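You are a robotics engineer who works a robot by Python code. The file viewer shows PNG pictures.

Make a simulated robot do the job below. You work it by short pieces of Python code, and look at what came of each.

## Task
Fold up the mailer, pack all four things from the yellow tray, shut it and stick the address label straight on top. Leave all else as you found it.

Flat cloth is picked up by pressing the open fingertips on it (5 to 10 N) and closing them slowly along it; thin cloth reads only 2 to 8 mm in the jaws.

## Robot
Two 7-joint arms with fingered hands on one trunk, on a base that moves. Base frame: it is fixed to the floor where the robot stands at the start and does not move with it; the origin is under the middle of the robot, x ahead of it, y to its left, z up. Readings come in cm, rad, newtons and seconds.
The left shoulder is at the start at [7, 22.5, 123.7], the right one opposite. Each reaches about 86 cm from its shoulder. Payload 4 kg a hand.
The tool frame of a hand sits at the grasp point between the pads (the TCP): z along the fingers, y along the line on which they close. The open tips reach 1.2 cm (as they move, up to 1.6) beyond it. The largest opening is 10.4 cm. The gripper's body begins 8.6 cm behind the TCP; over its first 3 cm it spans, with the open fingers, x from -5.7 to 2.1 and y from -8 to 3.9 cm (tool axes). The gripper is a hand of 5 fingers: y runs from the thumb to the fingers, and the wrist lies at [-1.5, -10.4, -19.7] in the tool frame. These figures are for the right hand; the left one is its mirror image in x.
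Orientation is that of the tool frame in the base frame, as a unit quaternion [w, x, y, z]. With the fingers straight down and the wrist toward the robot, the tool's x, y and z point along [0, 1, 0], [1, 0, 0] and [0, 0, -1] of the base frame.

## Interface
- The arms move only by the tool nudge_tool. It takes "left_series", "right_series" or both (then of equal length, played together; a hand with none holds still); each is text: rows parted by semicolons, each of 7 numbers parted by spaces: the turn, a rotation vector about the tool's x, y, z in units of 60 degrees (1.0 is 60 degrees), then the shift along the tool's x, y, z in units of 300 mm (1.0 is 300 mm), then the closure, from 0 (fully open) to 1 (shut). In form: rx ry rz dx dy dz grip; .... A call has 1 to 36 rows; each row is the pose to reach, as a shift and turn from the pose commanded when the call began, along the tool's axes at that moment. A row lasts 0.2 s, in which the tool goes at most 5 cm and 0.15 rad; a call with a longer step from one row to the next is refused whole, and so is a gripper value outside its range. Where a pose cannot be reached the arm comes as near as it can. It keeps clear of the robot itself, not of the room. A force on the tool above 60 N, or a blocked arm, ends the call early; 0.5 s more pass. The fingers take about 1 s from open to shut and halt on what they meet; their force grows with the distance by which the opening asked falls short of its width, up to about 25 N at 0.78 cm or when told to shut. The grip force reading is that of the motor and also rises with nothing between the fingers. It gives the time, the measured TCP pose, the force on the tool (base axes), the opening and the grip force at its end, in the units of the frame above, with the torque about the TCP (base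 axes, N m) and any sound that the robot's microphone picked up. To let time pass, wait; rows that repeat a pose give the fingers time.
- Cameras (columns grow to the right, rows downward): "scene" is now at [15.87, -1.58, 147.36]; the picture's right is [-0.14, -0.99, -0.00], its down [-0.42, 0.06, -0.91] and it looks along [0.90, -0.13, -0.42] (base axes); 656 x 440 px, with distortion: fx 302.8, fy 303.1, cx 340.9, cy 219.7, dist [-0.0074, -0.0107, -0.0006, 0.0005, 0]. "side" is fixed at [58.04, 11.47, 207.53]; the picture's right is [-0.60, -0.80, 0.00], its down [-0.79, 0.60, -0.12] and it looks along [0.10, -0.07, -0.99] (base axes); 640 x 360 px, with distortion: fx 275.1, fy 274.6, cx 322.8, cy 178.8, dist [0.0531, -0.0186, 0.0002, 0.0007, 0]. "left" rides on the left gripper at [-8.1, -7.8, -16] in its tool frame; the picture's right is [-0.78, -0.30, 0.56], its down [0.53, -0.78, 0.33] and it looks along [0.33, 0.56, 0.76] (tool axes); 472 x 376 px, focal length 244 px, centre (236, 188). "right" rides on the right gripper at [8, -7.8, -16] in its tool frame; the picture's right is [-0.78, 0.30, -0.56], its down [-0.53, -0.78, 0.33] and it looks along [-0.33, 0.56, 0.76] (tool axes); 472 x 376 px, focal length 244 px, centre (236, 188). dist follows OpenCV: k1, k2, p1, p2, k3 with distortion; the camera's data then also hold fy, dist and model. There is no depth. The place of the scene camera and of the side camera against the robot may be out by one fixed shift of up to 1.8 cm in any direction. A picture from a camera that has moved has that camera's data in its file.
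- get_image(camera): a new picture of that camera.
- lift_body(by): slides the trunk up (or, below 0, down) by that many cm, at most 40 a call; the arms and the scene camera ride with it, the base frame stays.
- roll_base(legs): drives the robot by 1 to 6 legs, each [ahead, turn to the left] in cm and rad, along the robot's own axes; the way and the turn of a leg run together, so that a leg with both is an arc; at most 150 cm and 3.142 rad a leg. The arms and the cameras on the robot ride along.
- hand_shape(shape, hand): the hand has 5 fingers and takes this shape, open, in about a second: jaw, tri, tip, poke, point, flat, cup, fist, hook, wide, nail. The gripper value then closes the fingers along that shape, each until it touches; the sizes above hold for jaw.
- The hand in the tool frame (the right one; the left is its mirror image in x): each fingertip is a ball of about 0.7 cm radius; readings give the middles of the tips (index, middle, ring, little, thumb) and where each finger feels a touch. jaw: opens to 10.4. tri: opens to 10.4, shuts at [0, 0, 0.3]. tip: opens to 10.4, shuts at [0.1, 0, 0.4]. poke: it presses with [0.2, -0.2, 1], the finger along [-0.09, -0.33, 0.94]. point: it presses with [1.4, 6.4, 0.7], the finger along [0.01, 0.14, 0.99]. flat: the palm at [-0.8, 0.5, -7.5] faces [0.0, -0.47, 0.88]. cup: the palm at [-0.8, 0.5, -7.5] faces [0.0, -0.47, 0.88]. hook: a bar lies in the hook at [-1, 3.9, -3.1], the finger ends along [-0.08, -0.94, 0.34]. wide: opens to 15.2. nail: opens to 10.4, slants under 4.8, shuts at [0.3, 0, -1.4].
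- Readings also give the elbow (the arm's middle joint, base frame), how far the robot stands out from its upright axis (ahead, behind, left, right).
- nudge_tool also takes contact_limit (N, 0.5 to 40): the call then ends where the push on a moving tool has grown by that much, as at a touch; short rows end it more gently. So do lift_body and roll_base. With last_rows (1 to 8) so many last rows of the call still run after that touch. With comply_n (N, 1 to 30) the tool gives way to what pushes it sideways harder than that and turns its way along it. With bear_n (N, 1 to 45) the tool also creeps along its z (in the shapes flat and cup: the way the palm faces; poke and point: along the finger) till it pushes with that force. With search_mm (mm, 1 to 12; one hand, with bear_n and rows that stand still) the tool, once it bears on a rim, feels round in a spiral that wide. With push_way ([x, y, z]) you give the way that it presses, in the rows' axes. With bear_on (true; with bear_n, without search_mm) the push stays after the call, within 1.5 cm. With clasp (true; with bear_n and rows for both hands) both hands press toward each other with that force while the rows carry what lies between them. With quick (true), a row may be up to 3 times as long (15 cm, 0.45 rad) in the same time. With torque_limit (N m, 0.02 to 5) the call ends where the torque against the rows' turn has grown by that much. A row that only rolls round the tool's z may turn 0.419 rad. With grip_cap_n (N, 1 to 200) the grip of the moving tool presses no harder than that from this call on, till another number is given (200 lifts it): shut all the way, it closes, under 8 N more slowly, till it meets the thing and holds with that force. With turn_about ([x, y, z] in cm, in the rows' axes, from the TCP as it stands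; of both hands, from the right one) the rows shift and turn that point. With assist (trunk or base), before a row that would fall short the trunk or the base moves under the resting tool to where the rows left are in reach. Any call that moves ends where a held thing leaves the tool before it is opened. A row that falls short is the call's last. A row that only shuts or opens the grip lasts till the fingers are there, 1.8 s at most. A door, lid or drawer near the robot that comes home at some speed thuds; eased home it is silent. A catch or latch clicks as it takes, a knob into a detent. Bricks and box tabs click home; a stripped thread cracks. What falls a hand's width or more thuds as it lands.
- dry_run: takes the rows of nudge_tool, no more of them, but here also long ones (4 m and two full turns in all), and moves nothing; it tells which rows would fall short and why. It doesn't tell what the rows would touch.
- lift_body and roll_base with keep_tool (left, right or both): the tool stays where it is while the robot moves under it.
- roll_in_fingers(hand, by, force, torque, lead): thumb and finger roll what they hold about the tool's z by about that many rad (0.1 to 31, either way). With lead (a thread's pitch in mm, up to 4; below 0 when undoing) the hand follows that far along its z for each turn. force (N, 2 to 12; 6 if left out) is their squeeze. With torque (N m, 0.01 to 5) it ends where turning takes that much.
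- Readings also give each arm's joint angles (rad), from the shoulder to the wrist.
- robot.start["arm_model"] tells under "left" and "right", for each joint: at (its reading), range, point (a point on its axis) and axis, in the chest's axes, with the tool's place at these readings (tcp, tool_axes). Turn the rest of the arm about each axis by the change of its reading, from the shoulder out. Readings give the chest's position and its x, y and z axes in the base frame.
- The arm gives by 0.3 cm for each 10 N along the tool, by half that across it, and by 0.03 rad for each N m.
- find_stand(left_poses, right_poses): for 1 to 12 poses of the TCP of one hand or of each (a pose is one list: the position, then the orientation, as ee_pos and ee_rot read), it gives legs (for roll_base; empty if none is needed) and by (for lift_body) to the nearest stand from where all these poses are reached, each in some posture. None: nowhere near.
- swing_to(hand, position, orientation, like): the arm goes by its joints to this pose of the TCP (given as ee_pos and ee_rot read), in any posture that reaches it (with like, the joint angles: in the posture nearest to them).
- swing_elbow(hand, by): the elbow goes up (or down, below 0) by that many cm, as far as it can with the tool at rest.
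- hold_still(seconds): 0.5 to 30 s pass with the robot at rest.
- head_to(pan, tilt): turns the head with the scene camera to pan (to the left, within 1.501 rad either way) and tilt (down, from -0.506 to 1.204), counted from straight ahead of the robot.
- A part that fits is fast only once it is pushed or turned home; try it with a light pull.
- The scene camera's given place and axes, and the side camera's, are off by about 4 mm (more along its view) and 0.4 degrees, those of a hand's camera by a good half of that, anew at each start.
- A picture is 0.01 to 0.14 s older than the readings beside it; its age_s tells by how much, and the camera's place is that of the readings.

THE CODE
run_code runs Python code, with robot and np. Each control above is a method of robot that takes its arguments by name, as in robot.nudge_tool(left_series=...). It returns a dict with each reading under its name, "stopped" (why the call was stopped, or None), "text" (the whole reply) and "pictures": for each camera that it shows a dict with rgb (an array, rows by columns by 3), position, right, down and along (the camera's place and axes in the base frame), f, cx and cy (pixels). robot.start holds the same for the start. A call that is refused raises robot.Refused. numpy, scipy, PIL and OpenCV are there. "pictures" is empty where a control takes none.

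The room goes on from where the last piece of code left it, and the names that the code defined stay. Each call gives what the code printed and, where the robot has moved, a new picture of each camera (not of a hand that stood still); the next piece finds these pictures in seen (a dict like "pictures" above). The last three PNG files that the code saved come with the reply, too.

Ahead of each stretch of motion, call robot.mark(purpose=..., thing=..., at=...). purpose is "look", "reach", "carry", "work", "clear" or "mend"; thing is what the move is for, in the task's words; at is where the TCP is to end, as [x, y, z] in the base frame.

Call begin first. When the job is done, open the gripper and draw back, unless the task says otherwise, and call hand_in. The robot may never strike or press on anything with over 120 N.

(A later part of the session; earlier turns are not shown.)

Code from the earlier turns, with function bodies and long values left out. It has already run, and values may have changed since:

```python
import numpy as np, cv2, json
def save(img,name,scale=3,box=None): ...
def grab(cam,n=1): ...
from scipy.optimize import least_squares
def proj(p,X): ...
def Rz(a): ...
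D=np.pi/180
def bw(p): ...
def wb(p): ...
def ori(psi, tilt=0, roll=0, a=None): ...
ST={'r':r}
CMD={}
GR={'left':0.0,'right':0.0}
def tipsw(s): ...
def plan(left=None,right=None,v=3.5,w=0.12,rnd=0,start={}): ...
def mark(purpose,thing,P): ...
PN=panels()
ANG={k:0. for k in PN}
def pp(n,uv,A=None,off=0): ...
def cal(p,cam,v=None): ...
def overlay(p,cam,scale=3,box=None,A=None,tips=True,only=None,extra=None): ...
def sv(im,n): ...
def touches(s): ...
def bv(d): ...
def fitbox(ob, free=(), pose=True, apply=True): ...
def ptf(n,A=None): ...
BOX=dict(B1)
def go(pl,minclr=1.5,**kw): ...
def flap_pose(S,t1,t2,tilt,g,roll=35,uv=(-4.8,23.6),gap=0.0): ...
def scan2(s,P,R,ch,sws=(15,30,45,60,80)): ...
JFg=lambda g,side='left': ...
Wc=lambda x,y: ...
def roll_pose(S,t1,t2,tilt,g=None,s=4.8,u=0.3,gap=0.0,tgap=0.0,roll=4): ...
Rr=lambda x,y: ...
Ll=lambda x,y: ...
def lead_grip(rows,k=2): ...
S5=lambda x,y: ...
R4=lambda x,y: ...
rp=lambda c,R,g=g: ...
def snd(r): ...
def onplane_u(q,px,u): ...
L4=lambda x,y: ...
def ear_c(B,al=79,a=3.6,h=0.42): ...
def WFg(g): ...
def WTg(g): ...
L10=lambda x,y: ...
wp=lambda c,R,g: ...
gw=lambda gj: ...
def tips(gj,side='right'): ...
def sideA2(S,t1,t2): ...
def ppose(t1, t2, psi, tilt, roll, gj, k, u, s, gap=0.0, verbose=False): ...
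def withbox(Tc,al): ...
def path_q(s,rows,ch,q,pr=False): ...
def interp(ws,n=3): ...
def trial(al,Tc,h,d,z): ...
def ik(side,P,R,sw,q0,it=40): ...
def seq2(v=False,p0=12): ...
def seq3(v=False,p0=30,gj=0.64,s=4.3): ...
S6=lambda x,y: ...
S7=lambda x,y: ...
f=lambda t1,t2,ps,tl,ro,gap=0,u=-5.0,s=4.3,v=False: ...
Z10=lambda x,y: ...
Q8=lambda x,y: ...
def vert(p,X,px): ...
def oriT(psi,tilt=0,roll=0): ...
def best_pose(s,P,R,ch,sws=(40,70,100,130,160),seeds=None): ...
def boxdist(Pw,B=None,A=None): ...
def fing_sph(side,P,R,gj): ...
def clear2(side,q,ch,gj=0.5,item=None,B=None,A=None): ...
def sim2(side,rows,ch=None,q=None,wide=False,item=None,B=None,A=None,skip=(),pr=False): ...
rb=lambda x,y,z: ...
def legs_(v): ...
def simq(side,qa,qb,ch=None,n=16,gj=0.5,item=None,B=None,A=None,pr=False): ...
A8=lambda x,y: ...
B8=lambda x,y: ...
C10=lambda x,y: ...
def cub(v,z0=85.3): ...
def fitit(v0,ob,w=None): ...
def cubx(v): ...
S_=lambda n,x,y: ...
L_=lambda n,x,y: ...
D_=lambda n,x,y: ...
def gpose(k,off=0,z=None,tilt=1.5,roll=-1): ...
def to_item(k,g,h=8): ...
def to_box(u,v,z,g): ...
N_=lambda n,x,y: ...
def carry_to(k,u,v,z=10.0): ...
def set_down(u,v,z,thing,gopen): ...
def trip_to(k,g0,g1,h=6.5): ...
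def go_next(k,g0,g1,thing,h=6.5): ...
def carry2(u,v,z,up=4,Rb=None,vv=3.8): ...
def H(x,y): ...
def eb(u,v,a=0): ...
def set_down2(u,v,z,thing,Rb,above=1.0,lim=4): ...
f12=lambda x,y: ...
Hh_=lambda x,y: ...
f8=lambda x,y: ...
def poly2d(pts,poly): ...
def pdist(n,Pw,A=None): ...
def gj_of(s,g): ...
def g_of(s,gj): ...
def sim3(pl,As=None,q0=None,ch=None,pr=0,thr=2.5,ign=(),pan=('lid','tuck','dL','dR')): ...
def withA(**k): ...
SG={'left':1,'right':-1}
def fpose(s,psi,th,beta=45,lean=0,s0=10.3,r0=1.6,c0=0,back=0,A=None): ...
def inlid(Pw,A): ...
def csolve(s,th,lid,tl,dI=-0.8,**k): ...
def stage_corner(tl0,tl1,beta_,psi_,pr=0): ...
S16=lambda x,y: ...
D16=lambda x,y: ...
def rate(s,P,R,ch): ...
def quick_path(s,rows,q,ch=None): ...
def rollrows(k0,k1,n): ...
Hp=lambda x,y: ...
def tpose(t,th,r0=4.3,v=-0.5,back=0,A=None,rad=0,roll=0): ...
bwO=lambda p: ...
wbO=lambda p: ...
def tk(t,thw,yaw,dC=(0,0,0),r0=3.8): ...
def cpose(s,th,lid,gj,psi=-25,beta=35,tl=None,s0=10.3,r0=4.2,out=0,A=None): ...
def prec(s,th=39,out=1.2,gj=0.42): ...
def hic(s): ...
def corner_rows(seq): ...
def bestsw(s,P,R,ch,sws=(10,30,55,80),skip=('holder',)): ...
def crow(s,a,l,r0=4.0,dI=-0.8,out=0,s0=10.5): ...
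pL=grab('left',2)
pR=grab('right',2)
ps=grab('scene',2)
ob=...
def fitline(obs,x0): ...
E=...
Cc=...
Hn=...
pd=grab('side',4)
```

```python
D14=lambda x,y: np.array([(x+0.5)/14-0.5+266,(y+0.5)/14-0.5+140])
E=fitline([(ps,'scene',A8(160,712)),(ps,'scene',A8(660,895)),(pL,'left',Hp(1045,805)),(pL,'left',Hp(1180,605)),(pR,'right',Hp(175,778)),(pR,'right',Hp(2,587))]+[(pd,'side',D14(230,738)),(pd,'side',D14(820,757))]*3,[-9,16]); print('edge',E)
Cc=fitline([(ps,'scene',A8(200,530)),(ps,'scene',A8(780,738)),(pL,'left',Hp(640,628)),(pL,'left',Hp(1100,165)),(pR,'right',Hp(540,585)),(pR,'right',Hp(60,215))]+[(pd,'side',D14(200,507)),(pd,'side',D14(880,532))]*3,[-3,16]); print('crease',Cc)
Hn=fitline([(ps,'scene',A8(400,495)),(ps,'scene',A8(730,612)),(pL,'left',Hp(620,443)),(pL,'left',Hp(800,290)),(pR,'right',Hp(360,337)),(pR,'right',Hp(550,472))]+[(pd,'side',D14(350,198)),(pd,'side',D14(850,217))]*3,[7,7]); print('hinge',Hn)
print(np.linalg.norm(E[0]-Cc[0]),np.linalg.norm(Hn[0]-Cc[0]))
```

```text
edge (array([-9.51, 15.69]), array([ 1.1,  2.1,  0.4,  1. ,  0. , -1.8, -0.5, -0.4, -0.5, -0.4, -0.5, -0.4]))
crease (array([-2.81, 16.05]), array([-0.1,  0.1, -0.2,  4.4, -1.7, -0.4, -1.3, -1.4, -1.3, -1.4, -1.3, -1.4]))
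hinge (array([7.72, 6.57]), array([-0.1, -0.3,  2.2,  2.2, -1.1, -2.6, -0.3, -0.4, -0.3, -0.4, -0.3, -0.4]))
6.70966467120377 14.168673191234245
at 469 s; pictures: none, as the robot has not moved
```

```python
PN['tuck']=('lid',(28.35,0),(0,-1,0),[(28.35,-10),(33.3,-10),(34.4,-9.5),(34.95,-8.4),(34.95,8.4),(34.4,9.5),(33.3,10),(28.35,10)])
ANG.update(B=88.5,lid=50.3,tuck=42)
for s in SG: print(inlid(tipsw(s),ANG).round(2).tolist())
lam2lid=lambda lam:180-ANG['B']-lam
TPm={s:np.array(ST['r'][s+'_fingertips']) for s in SG}; H0={s:CMD[s] for s in SG}
def dmin(s,P,R,A):
    L=inlid(P+TPm[s][:4]@R.T,A); ok=(L[:,1]<0.15)&(L[:,0]>0.3); return L[ok,2].max()
D0={s:dmin(s,*H0[s],ANG) for s in SG}; I0={s:inlid(H0[s][0]+H0[s][1]@TPm[s][0],ANG)[0] for s in SG}; print(D0,I0)
def lidhold(s,lam,f=1.0,ds=0,pre=0,yaw=9,outw=0.9):
    A=withA(lid=lam2lid(lam)); R=Rz(-SG[s]*yaw*f*D)@H0[s][1]
    X=bw(pp('lid',[14.25+I0[s][0]+ds,SG[s]*(10.55+I0[s][1]+outw*f)],A,I0[s][2])[0]); P=X-R@TPm[s][0]
    nrm=Rz(BOX['a'])@ptf('lid',A)[0][:,2]
    return P+nrm*(D0[s]+pre-dmin(s,P,R,A)),R,GR[s]
def tkpose(lam,th,r0=4.2,v=0.5,t=20,yaw=10,gj=0.36,out=0):
    A=withA(lid=lam2lid(lam),tuck=th); R=ori(yaw,t,0); X=bw(pp('tuck',[28.35+r0,v],A,-0.9-out)[0])
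    return X-R@tips(gj,'right')[4],R,gw(gj)
steps=[(40.5,0.15),(39,0.45),(37.5,0.75),(36.3,0.95),(36,1)]
pA={s:[lidhold(s,l,f,ds=0.5*f) for l,f in steps] for s in SG}
for s in SG: print(s,(wb(pA[s][0][0])-wb(CMD[s][0])).round(2),inlid(pA[s][-1][0]+TPm[s]@pA[s][-1][1].T,withA(lid=lam2lid(36))).round(2).tolist())
A36=withA(lid=lam2lid(36),dL=90,dR=90)
q=sim3(pA,[withA(lid=lam2lid(l),dL=103-13*f,dR=103-13*f) for l,f in steps],ign=[(d,'T') for d in('dL','dR')]+[('lid',f) for f in 'IMR'])
Pr,Rr,gr=pA['right'][-1]
pB=plan(right=[(Pr+bv([0,-2.5,3.5]),Rr,gr),(Pr+bv([-2,-1.5,9]),None,gw(0.4)),tkpose(36,42,out=3.5,v=-2),tkpose(36,42,out=0.7)],start={'right':pA['right'][-1]},v=2.6,w=0.11,rnd=1.2)
pB['left']=[pA['left'][-1]]*len(pB['right'])
q=sim3(pB,A36,q,pr=0,ign=[('lid',f) for f in 'IMR'])
seq=[(36,t,4.3) for t in(50,62,75,87,97,103)]+[(l,103,4.3-(36-l)*0.03) for l in(32,28,24,21)]
pC={'right':[tkpose(l,t,r0) for l,t,r0 in seq],'left':[lidhold('left',l,1,ds=0.5+(36-l)*0.03) for l,t,r0 in seq]}
q=sim3(pC,[withA(lid=lam2lid(l),tuck=t,dL=90,dR=90) for l,t,r0 in seq],q,pr=3,ign=[('tuck','T')])
```

```text
[[5.31, -3.69, -1.08], [4.21, -2.38, -1.15], [3.72, -0.77, -1.16], [3.34, 0.99, -2.09], [10.04, 0.06, 4.17]]
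[[6.36, -3.26, -1.08], [5.15, -1.92, -1.04], [4.66, -0.43, -0.96], [4.42, 1.48, -1.44], [10.02, -0.37, 4.04]]
{'left': np.float64(-0.9010595256339679), 'right': np.float64(-0.9370889742136965)} {'left': array([ 5.41, -3.75, -0.9 ]), 'right': array([ 6.22, -3.09, -1.04])}
left [-0.06  0.21  0.01] [[5.91, -2.85, -0.9], [4.66, -1.69, -0.98], [3.97, -0.16, -1.1], [3.29, 1.43, -2.15], [10.55, 1.96, 3.52]]
right [-0.09 -0.2  -0.02] [[6.72, -2.19, -0.96], [5.35, -1.02, -0.94], [4.68, 0.4, -0.95], [4.16, 2.21, -1.59], [10.35, 1.63, 3.53]]
left 5 rows {'board': (5.6, 0, 'fa1'), 'walls': (2.5, 4, 'R'), 'lid': (1.2, 0, 'Tmc'), 'tuck': (2.0, 0, 'Tmc'), 'dL': (0.5, 4, 'R')} jm (0.41, 4, 4) e 0.001 dq 0.09 sw 64 [ 0.93  0.28 -1.05  0.45  1.96 -1.05 -1.09]
right 5 rows {'walls': (2.6, 2, 'T'), 'lid': (1.6, 0, 'Tmc'), 'tuck': (2.3, 0, 'Tmc'), 'dR': (0.2, 0, 'R')} jm (0.96, 2, 0) e 0.001 dq 0.07 sw 73 [ 0.63  0.63 -1.26  1.47  0.47 -0.32  1.05]
 hand-hand (13.3, 0, 'I', 'I')
right 13 rows {'walls': (3.7, 0, 'R'), 'lid': (2.7, 0, 'T'), 'tuck': (0.8, 12, 'T'), 'dR': (0.7, 0, 'M')} jm (0.47, 2, 12) e 0.001 dq 0.19 sw 42 [ 0.61  0.07 -1.26  1.51 -0.38 -1.44  1.4 ]
left 13 rows {'walls': (2.5, 12, 'R'), 'lid': (2.1, 12, 'L'), 'tuck': (3.5, 0, 'Tmc'), 'dL': (0.5, 12, 'R')} jm (0.41, 4, 0) e 0.000 dq 0.00 sw 64 [ 0.93  0.28 -1.05  0.45  1.96 -1.05 -1.09]
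 hand-hand (7.4, 12, 'Ip', 'I')
   l 0 [ 0.5 10.4 10.9] [ 0.93  0.28 -1.05  0.45  1.96 -1.05 -1.09] sw 64 {'lid': (-0.0, 'M'), 'dL': (0.5, 'R')}
   r 0 [-4.5  1.2 16.7] [ 0.6   0.07 -1.27  1.48 -0.39 -1.41  1.43] sw 42 {'tuck': (2.2, 'Tip')}
   l 3 [ 0.5 10.4 10.9] [ 0.93  0.28 -1.05  0.45  1.96 -1.05 -1.09] sw 64 {'lid': (-0.0, 'M'), 'dL': (0.5, 'R')}
   r 3 [-3.5  1.2 14.1] [ 0.59  0.06 -1.28  1.38 -0.41 -1.34  1.47] sw 42 {'lid': (1.5, 'I'), 'tuck': (2.0, 'Tip')}
   l 6 [ 0.1 10.4 10.7] [ 0.91  0.3  -1.05  0.48  1.96 -1.04 -1.08] sw 65 {'walls': (2.2, 'R'), 'lid': (-0.1, 'M'), 'dL': (0.3, 'R')}
   r 6 [-2.8  1.2 12.4] [ 0.59  0.05 -1.29  1.31 -0.42 -1.28  1.5 ] sw 43 {'lid': (1.1, 'I'), 'tuck': (1.6, 'Tip')}
   l 9 [-0.7 10.4 10.2] [ 0.89  0.33 -1.05  0.54  1.95 -1.02 -1.06] sw 65 {'walls': (1.7, 'R'), 'lid': (0.0, 'M'), 'dL': (0.2, 'R')}
   r 9 [-3.3  1.2  9.9] [ 0.57  0.03 -1.31  1.23 -0.45 -1.24  1.56] sw 43 {'walls': (0.6, 'T'), 'lid': (0.4, 'I'), 'tuck': (1.2, 'Tip')}
right 10 rows {'walls': (0.6, 9, 'T'), 'lid': (0.4, 9, 'I'), 'tuck': (1.2, 9, 'Tip')} jm (0.43, 2, 9) e 0.001 dq 0.03 sw 43 [ 0.57  0.03 -1.31  1.23 -0.45 -1.24  1.56]
left 10 rows {'board': (5.7, 9, 'fa1'), 'walls': (1.7, 9, 'R'), 'lid': (-0.1, 6, 'M'), 'tuck': (2.9, 9, 'Tip'), 'dL': (0.2, 8, 'R')} jm (0.41, 4, 0) e 0.000 dq 0.03 sw 65 [ 0.89  0.33 -1.05  0.54  1.95 -1.02 -1.06]
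 hand-hand (4.2, 9, 'I', 'I')
at 469 s; pictures: none, as the robot has not moved
```

```python
LK=dict(yaw=7,outw=1.1)
pA={s:[lidhold(s,l,f,ds=0.9*f,pre=(0.1*f if s=='left' else 0),**LK) for l,f in steps] for s in SG}
mark('work','mailer lid',pA['left'][-1][0])
r=go(pA); snd(r)
A=withA(lid=lam2lid(36),dL=90,dR=90)
pL=grab('left',2); pR=grab('right',2); ps=grab('scene',2)
sv(overlay(ps,'scene',8,(295,145,445,290),A=A,only=['F','oL','oR','lid','tuck']),'c.png')
sv(overlay(pL,'left',2.5,A=A,only=['lid','tuck','F']),'a.png'); sv(overlay(pR,'right',2.5,A=A,only=['lid','tuck','F']),'b.png')
for s in SG: print(inlid(tipsw(s),A).round(2).tolist(), touches(s))
```

```text
pred left 5 rows clr (5.6, 'board', 0) jm (0.55, 4, 4) ikerr 0.001 sw 66
 pred right 5 rows clr (17.8, 'table', 0) jm (0.95, 2, 0) ikerr 0.001 sw 69
 dry: every row is in reach
t 471.2 stopped: None chest z 144.31
   left_touch : [[-0.6, 3.3, 0.92], None, None, None, None]
   right_touch : [[0.57, 2.95, 0.79], [-1.01, 3.05, 0.99], None, None, None]
   left joints allow a turn about the tool's z of : [0.0, -2.269]
   right joints allow a turn about the tool's z of : [3.316, -2.269]
  left box [ 0.21 10.55 11.12] err [0.15 0.04 0.02] rot 0.010 F [-0.05  0.22 -0.6 ] w 6.05 gf 0.2 sw 65 clr 6.3 board q [ 0.89  0.34 -1.05  0.58  1.94 -1.   -1.  ]
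  right box [ -0.36 -10.83  11.35] err [-0.13 -0.09  0.02] rot 0.015 F [1.71 0.75 2.1 ] w 5.23 gf 0.1 sw 68 clr 18.2 table q [ 0.56  0.63 -1.17  1.52  0.39 -0.39  1.1 ]
   sound: []
[[6.23, -2.45, -0.89], [5.2, -1.22, -0.79], [4.25, 0.11, -1.17], [3.61, 1.54, -2.08], [10.73, 1.85, 3.43]] [([-0.6, 3.3, 0.92], [2.56, 8.01, 10.84]), None, None, None, None]
[[7.16, -1.82, -0.8], [6.07, -0.58, -0.66], [5.13, 0.69, -0.87], [4.6, 2.51, -1.65], [10.97, 1.59, 3.53]] [([0.57, 2.95, 0.79], [1.9, -8.7, 11.42]), ([-1.01, 3.05, 0.99], [2.71, -9.75, 10.54]), None, None, None]
at 471 s; pictures: scene, right, left, side, c.png, a.png, b.png
```

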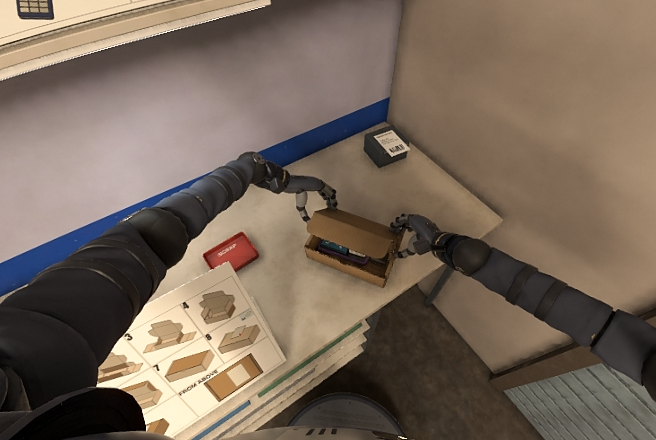

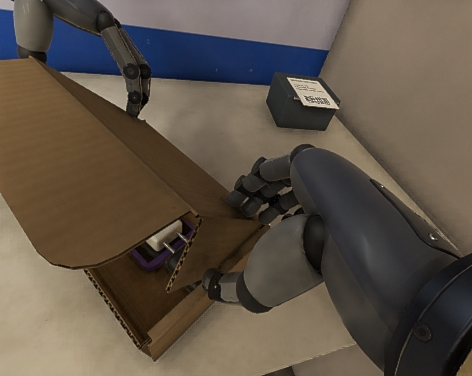

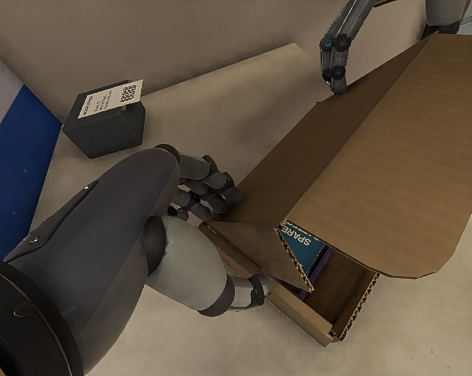

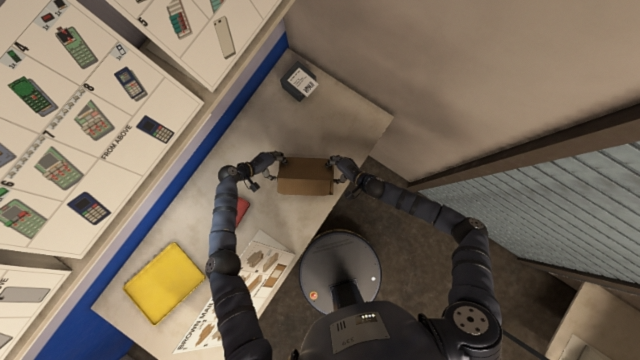

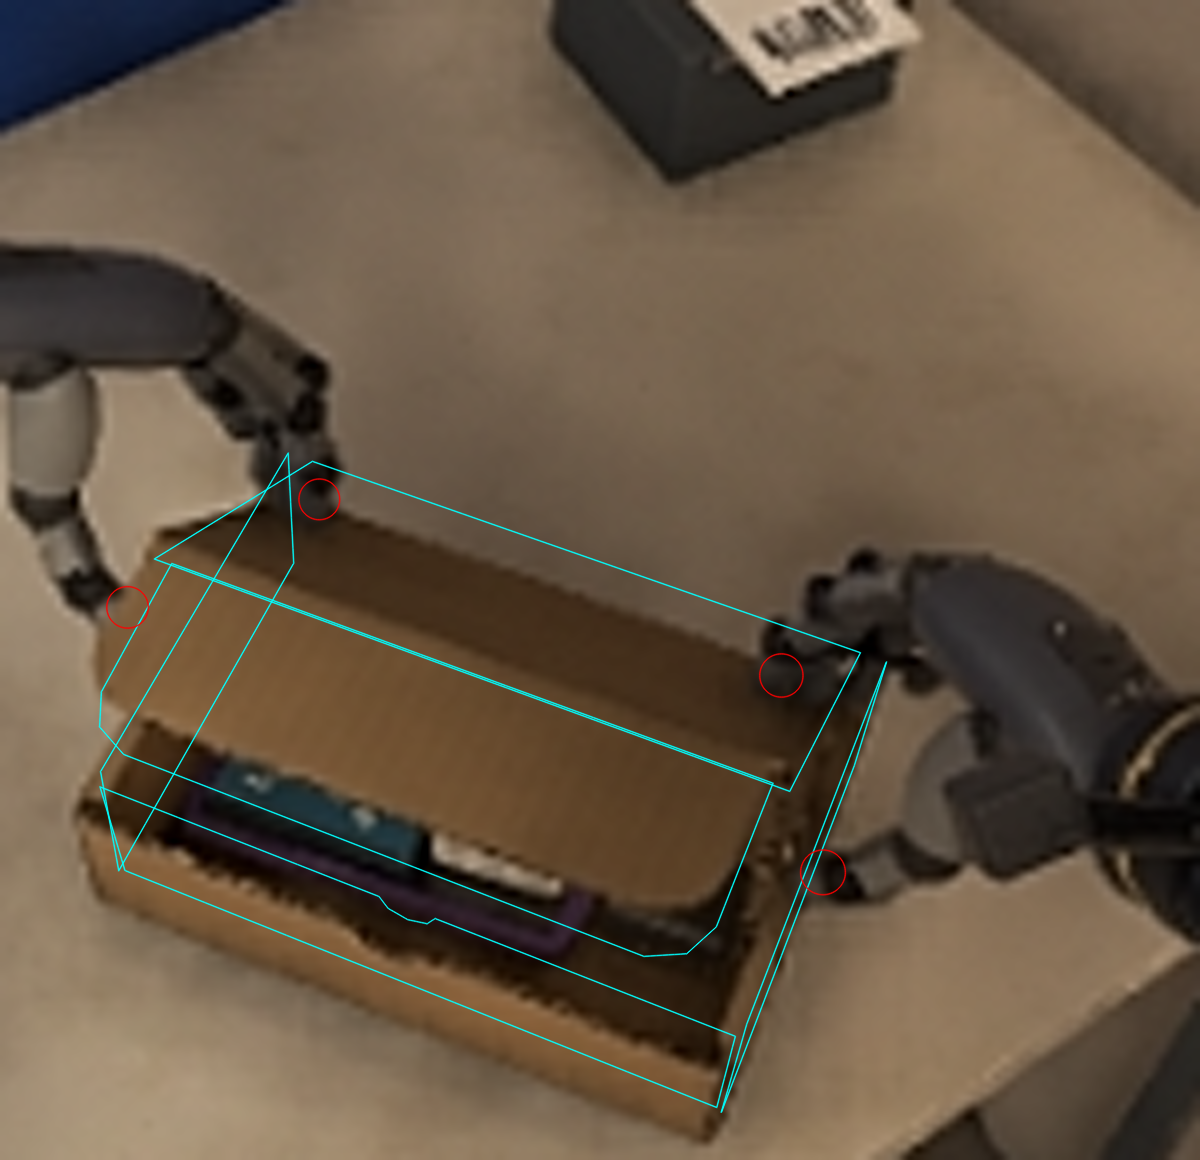

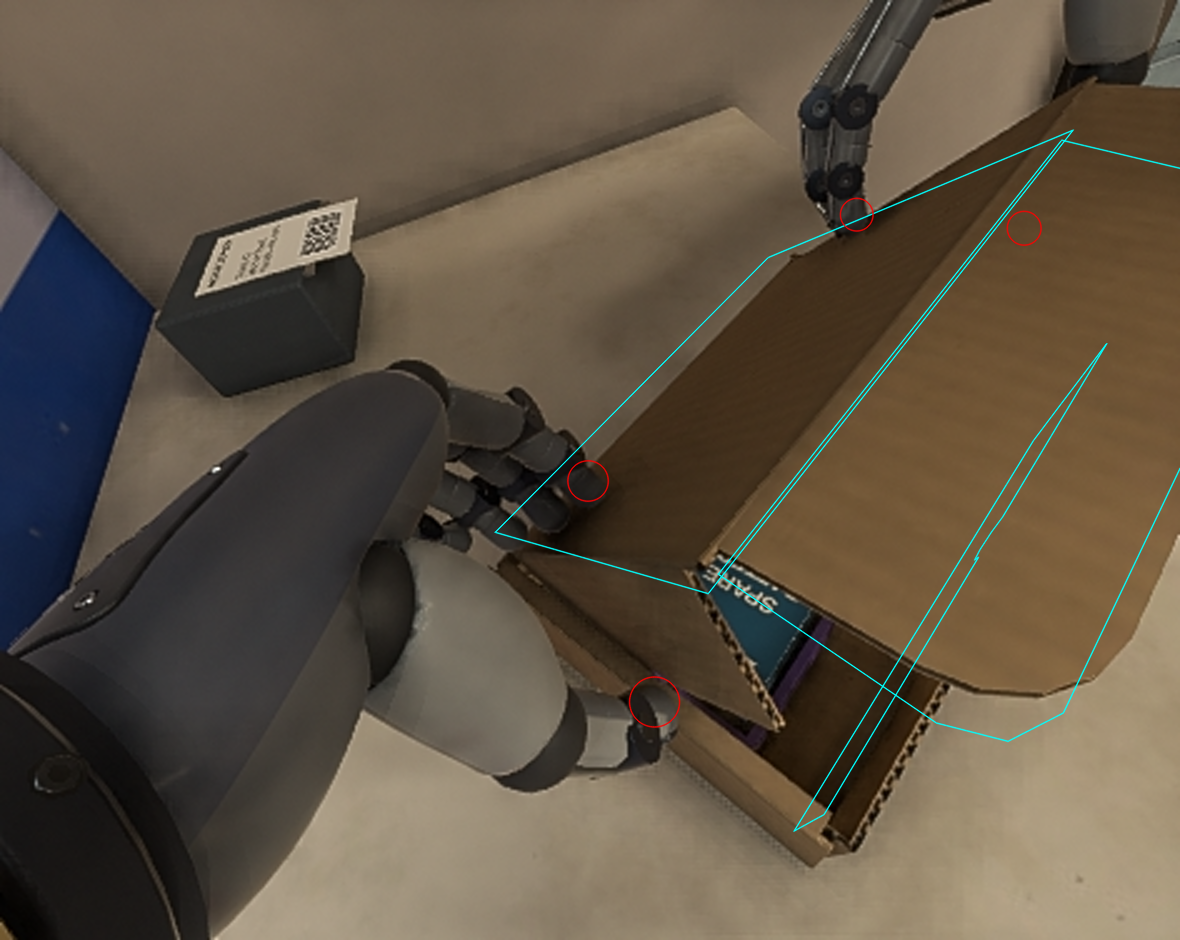

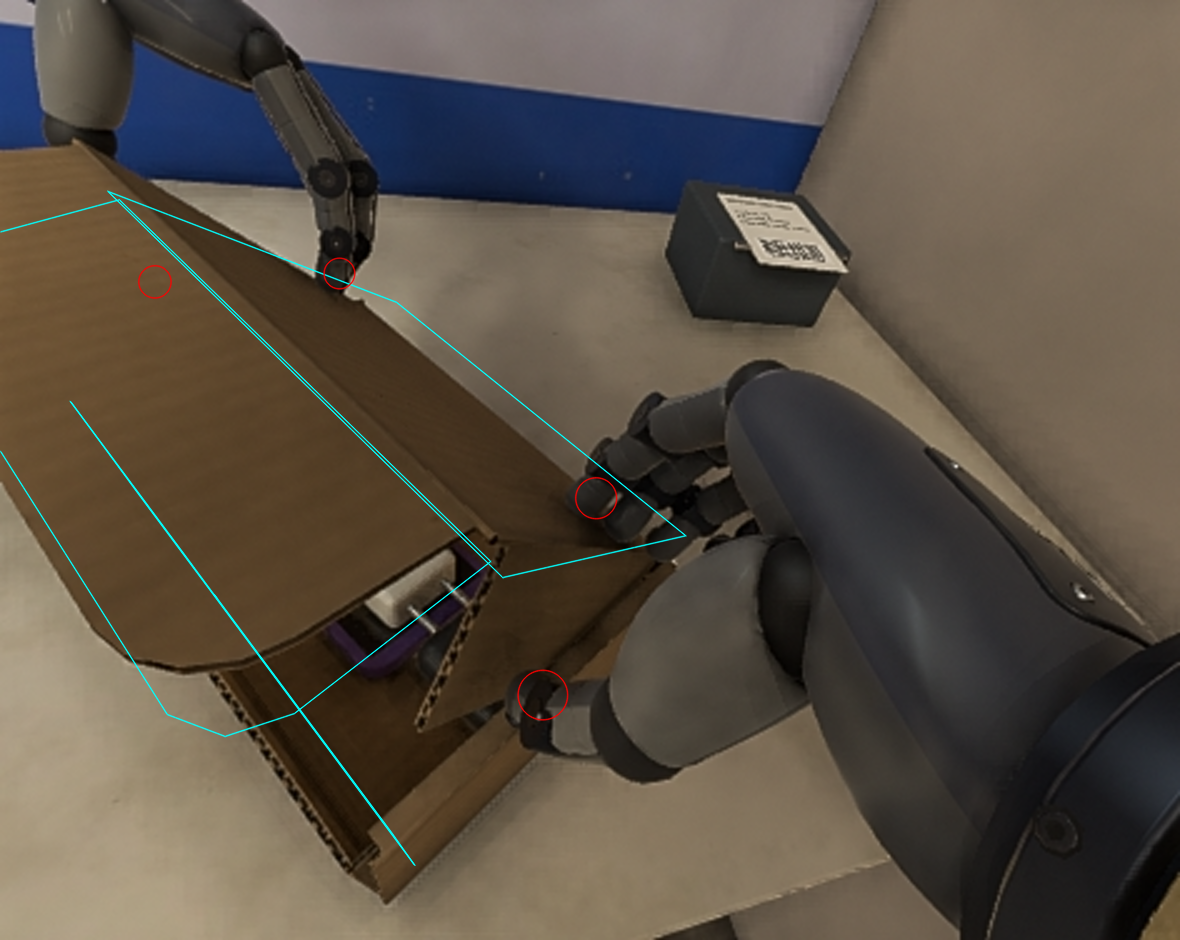

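```python
pd=grab('side',4)
ANG.update(dL=90,dR=90,lid=45,B=89,tuck=42)
ob=[(ps,'scene','base',(-7.4,11.5),A8(100,897)),(ps,'scene','base',(-7.4,-11.5),A8(708,1140)),(ps,'scene','F',(-14.2,11.3),A8(80,820)),(ps,'scene','F',(-14.2,-11.3),A8(722,1068)),
(ps,'scene','lid',(28.5,10.55),A8(157,538)),(ps,'scene','lid',(28.5,-10.55),A8(795,768)),
(pL,'left','lid',(28.5,10.55),Hp(690,572)),(pL,'left','lid',(28.5,-10.55),Hp(1095,78)),(pL,'left','lid',(14.25,-10.55),Hp(795,260)),(pL,'left','F',(-14.2,11.3),Hp(853,850)),(pL,'left','dL',(26,16.45),Hp(782,726)),(pL,'left','tuck',(34.95,8.4),Hp(1132,637)),
(pR,'right','lid',(28.5,10.55),Hp(75,140)),(pR,'right','lid',(28.5,-10.55),Hp(500,540)),(pR,'right','dR',(26,-16.45),Hp(420,730)),(pR,'right','F',(-14.2,-11.3),Hp(355,875)),(pR,'right','lid',(14.25,10.55),Hp(358,303)),(pR,'right','tuck',(34.95,-8.4),Hp(90,625))]
fitbox(ob,free=('B','lid','dL','dR','tuck'))
for s in SG: print(inlid(tipsw(s),ANG).round(2).tolist())
sv(overlay(pd,'side',14,(266,140,346,210),only=['F','B','lid','tuck']),'c.png')
def gam(im,g=0.6): return (255*(im/255.)**g).astype(np.uint8)
save(gam(pL['rgb']),'a.png',7,(190,200,360,360)); save(gam(pR['rgb']),'b.png',7,(120,190,290,370))
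```

```text
centre [75.01  8.73] T [ 73.81 -15.97] ang T -58.80 shift [-1.26  0.03] {'B': np.float64(90.6), 'lid': np.float64(44.2), 'dL': np.float64(86.2), 'dR': np.float64(86.0), 'tuck': np.float64(36.6)} res [[0.4, -0.8], [-0.5, 0.2], [0.4, -1.2], [-0.7, 0.3], [-0.8, -1.6], [-0.3, -0.3], [3.2, -6.4], [1.2, 0.5], [0.2, 2.4], [1.4, -2.2], [-0.5, -0.4], [1.3, 4.0], [6.8, 0.8], [-0.1, -1.5], [0.8, -0.7], [-3.4, -3.3], [7.0, 3.3], [0.2, -0.5]]
[[5.3, -2.42, -0.89], [4.27, -1.19, -0.94], [3.41, 0.16, -1.46], [2.93, 1.6, -2.44], [9.09, 1.8, 4.13]]
[[6.04, -1.84, -0.8], [4.94, -0.61, -0.85], [4.04, 0.65, -1.21], [3.62, 2.46, -2.09], [9.09, 1.64, 4.05]]
at 471 s; pictures: c.png, a.png, b.png
```

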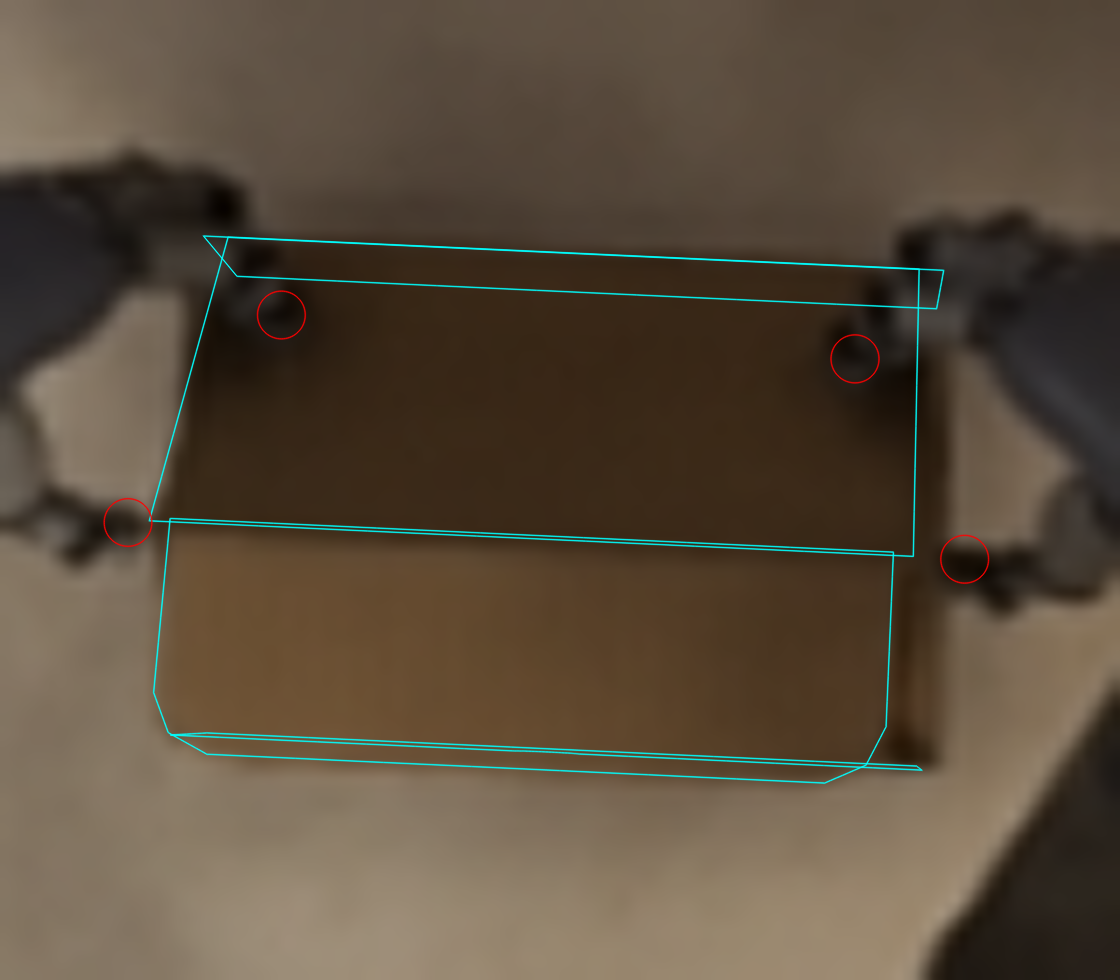

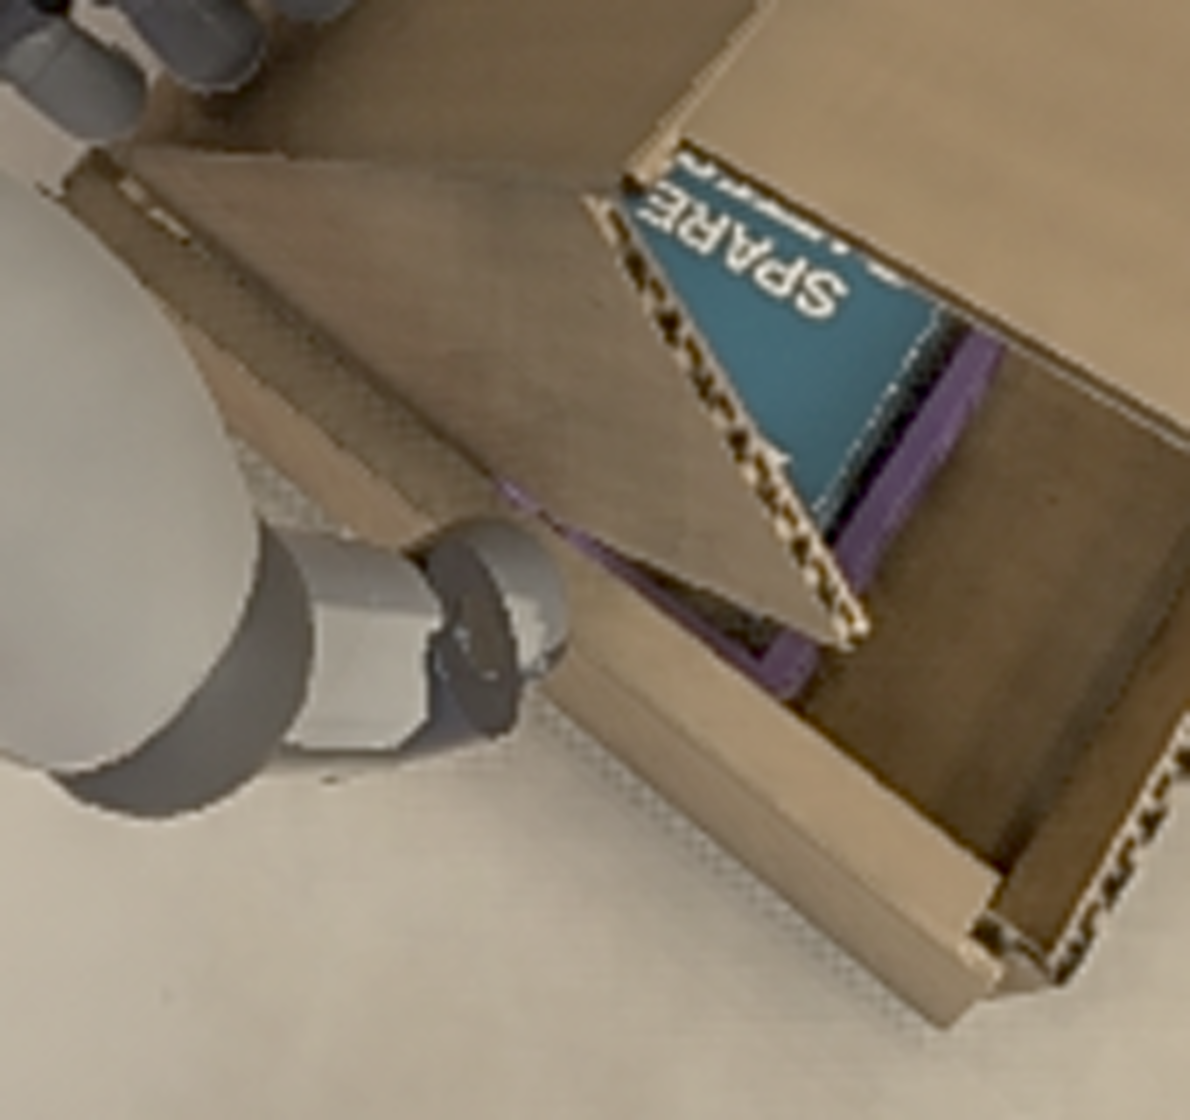

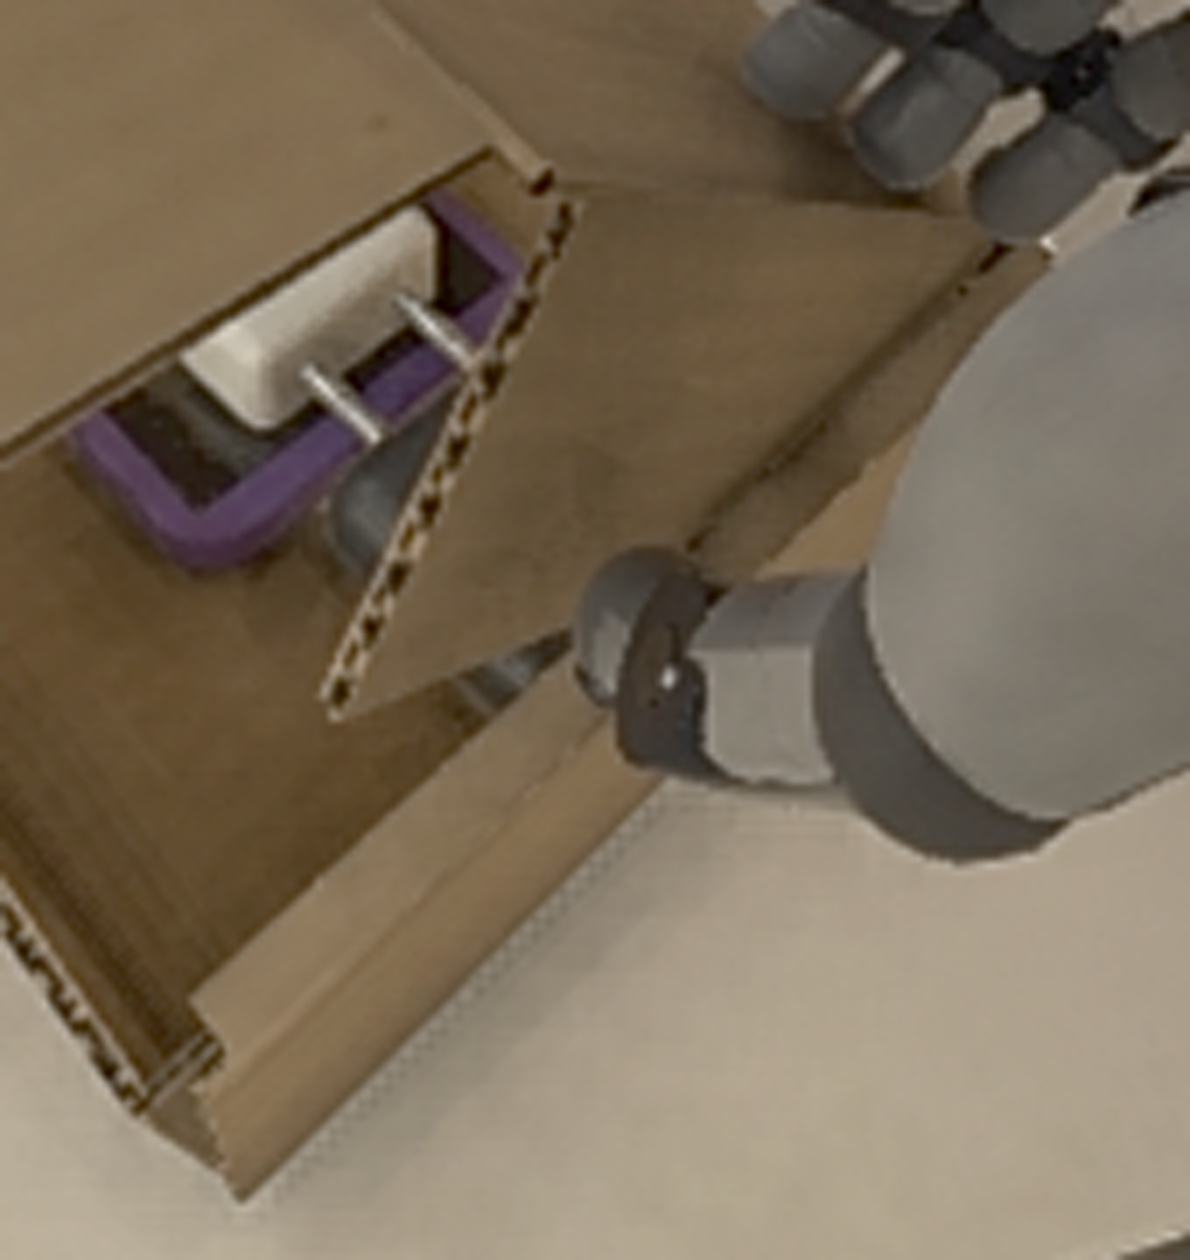

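```python
def rebase():
    global TPm,H0,D0,I0
    TPm={s:np.array(ST['r'][s+'_fingertips']) for s in SG}; H0={s:CMD[s] for s in SG}
    D0={s:dmin(s,*H0[s],ANG) for s in SG}; I0={s:inlid(H0[s][0]+H0[s][1]@TPm[s][0],ANG)[0] for s in SG}; print('lam %.1f'%(180-ANG['B']-ANG['lid']),D0,I0)
ANG['tuck']=39; rebase()
lams=[44,41.5,38.5,35.5,33,32]
pl={s:[lidhold(s,l,0,ds=-0.02*(45-l),pre=0.1) for l in lams] for s in SG}
for s in SG: print((wb(pl[s][-1][0])-wb(CMD[s][0])).round(2))
sim3(pl,[withA(lid=lam2lid(l)) for l in lams],ign=[('lid',f) for f in 'IMR'])
r=go(pl); snd(r)
A=withA(lid=lam2lid(32))
pL=grab('left',2); pR=grab('right',2); ps=grab('scene',2)
sv(overlay(ps,'scene',8,(295,145,445,300),A=A,only=['F','oL','oR','lid','tuck']),'c.png')
sv(overlay(pL,'left',2.5,A=A,only=['lid','tuck','F']),'a.png'); sv(overlay(pR,'right',2.5,A=A,only=['lid','tuck','F']),'b.png')
for s in SG: print(inlid(tipsw(s),A).round(2).tolist(), touches(s))
```

```text
lam 45.2 {'left': np.float64(-0.7655160197834828), 'right': np.float64(-0.8614063359492535)} {'left': array([ 5.39, -2.47, -0.77]), 'right': array([ 5.97, -1.97, -0.86])}
[-0.65  0.   -0.94]
[-0.74 -0.   -1.02]
left 6 rows {'board': (5.6, 5, 'fa1'), 'walls': (1.7, 5, 'R'), 'lid': (2.0, 4, 'L'), 'tuck': (3.6, 0, 'thenar'), 'dL': (0.2, 4, 'R')} jm (0.56, 4, 0) e 0.000 dq 0.02 sw 65 [ 0.87  0.35 -1.05  0.6   1.94 -0.98 -1.02]
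right 6 rows {'walls': (1.9, 5, 'T'), 'lid': (2.3, 5, 'Tip'), 'tuck': (3.9, 5, 'Tip'), 'dR': (0.3, 5, 'M')} jm (1.0, 4, 0) e 0.000 dq 0.01 sw 68 [ 0.54  0.62 -1.17  1.5   0.37 -0.37  1.09]
 hand-hand (15.2, 0, 'I', 'I')
 pred left 6 rows clr (5.6, 'board', 5) jm (0.56, 4, 0) ikerr 0.000 sw 65
 pred right 6 rows clr (17.1, 'table', 5) jm (1.0, 4, 0) ikerr 0.000 sw 68
 dry: every row is in reach
t 472.7 stopped: None chest z 144.44
   left_touch : [None, [1.5, 3.7, 1.2], None, None, None]
   right_touch : [None, [-1.54, 3.32, 1.23], None, None, None]
   left joints allow a turn about the tool's z of : [0.0, -0.524]
   right joints allow a turn about the tool's z of : [3.316, -2.269]
  left box [ 0.68 10.55 10.29] err [0.15 0.05 0.12] rot 0.009 F [ 0.76 -0.28  3.2 ] w 6.0 gf 0.1 sw 65 clr 5.7 board q [ 0.87  0.34 -1.04  0.57  1.94 -0.99 -1.03]
  right box [  0.39 -10.83  10.54] err [-0.02 -0.08  0.23] rot 0.011 F [2.03 1.31 4.4 ] w 5.23 gf 0.2 sw 68 clr 17.3 table q [ 0.55  0.62 -1.18  1.51  0.33 -0.37  1.15]
   sound: []
[[5.11, -2.48, -0.96], [3.96, -1.26, -0.86], [3.11, 0.16, -1.17], [2.42, 1.6, -2.02], [9.89, 1.8, 3.01]] [None, ([1.5, 3.7, 1.2], [4.42, 9.3, 8.92]), None, None, None]
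[[5.83, -1.86, -1.13], [4.73, -0.63, -0.94], [3.77, 0.63, -1.1], [3.17, 2.44, -1.86], [9.87, 1.63, 2.91]] [None, ([-1.54, 3.32, 1.23], [3.93, -9.86, 9.34]), None, None, None]
at 473 s; pictures: scene, right, left, side, c.png, a.png, b.png
```

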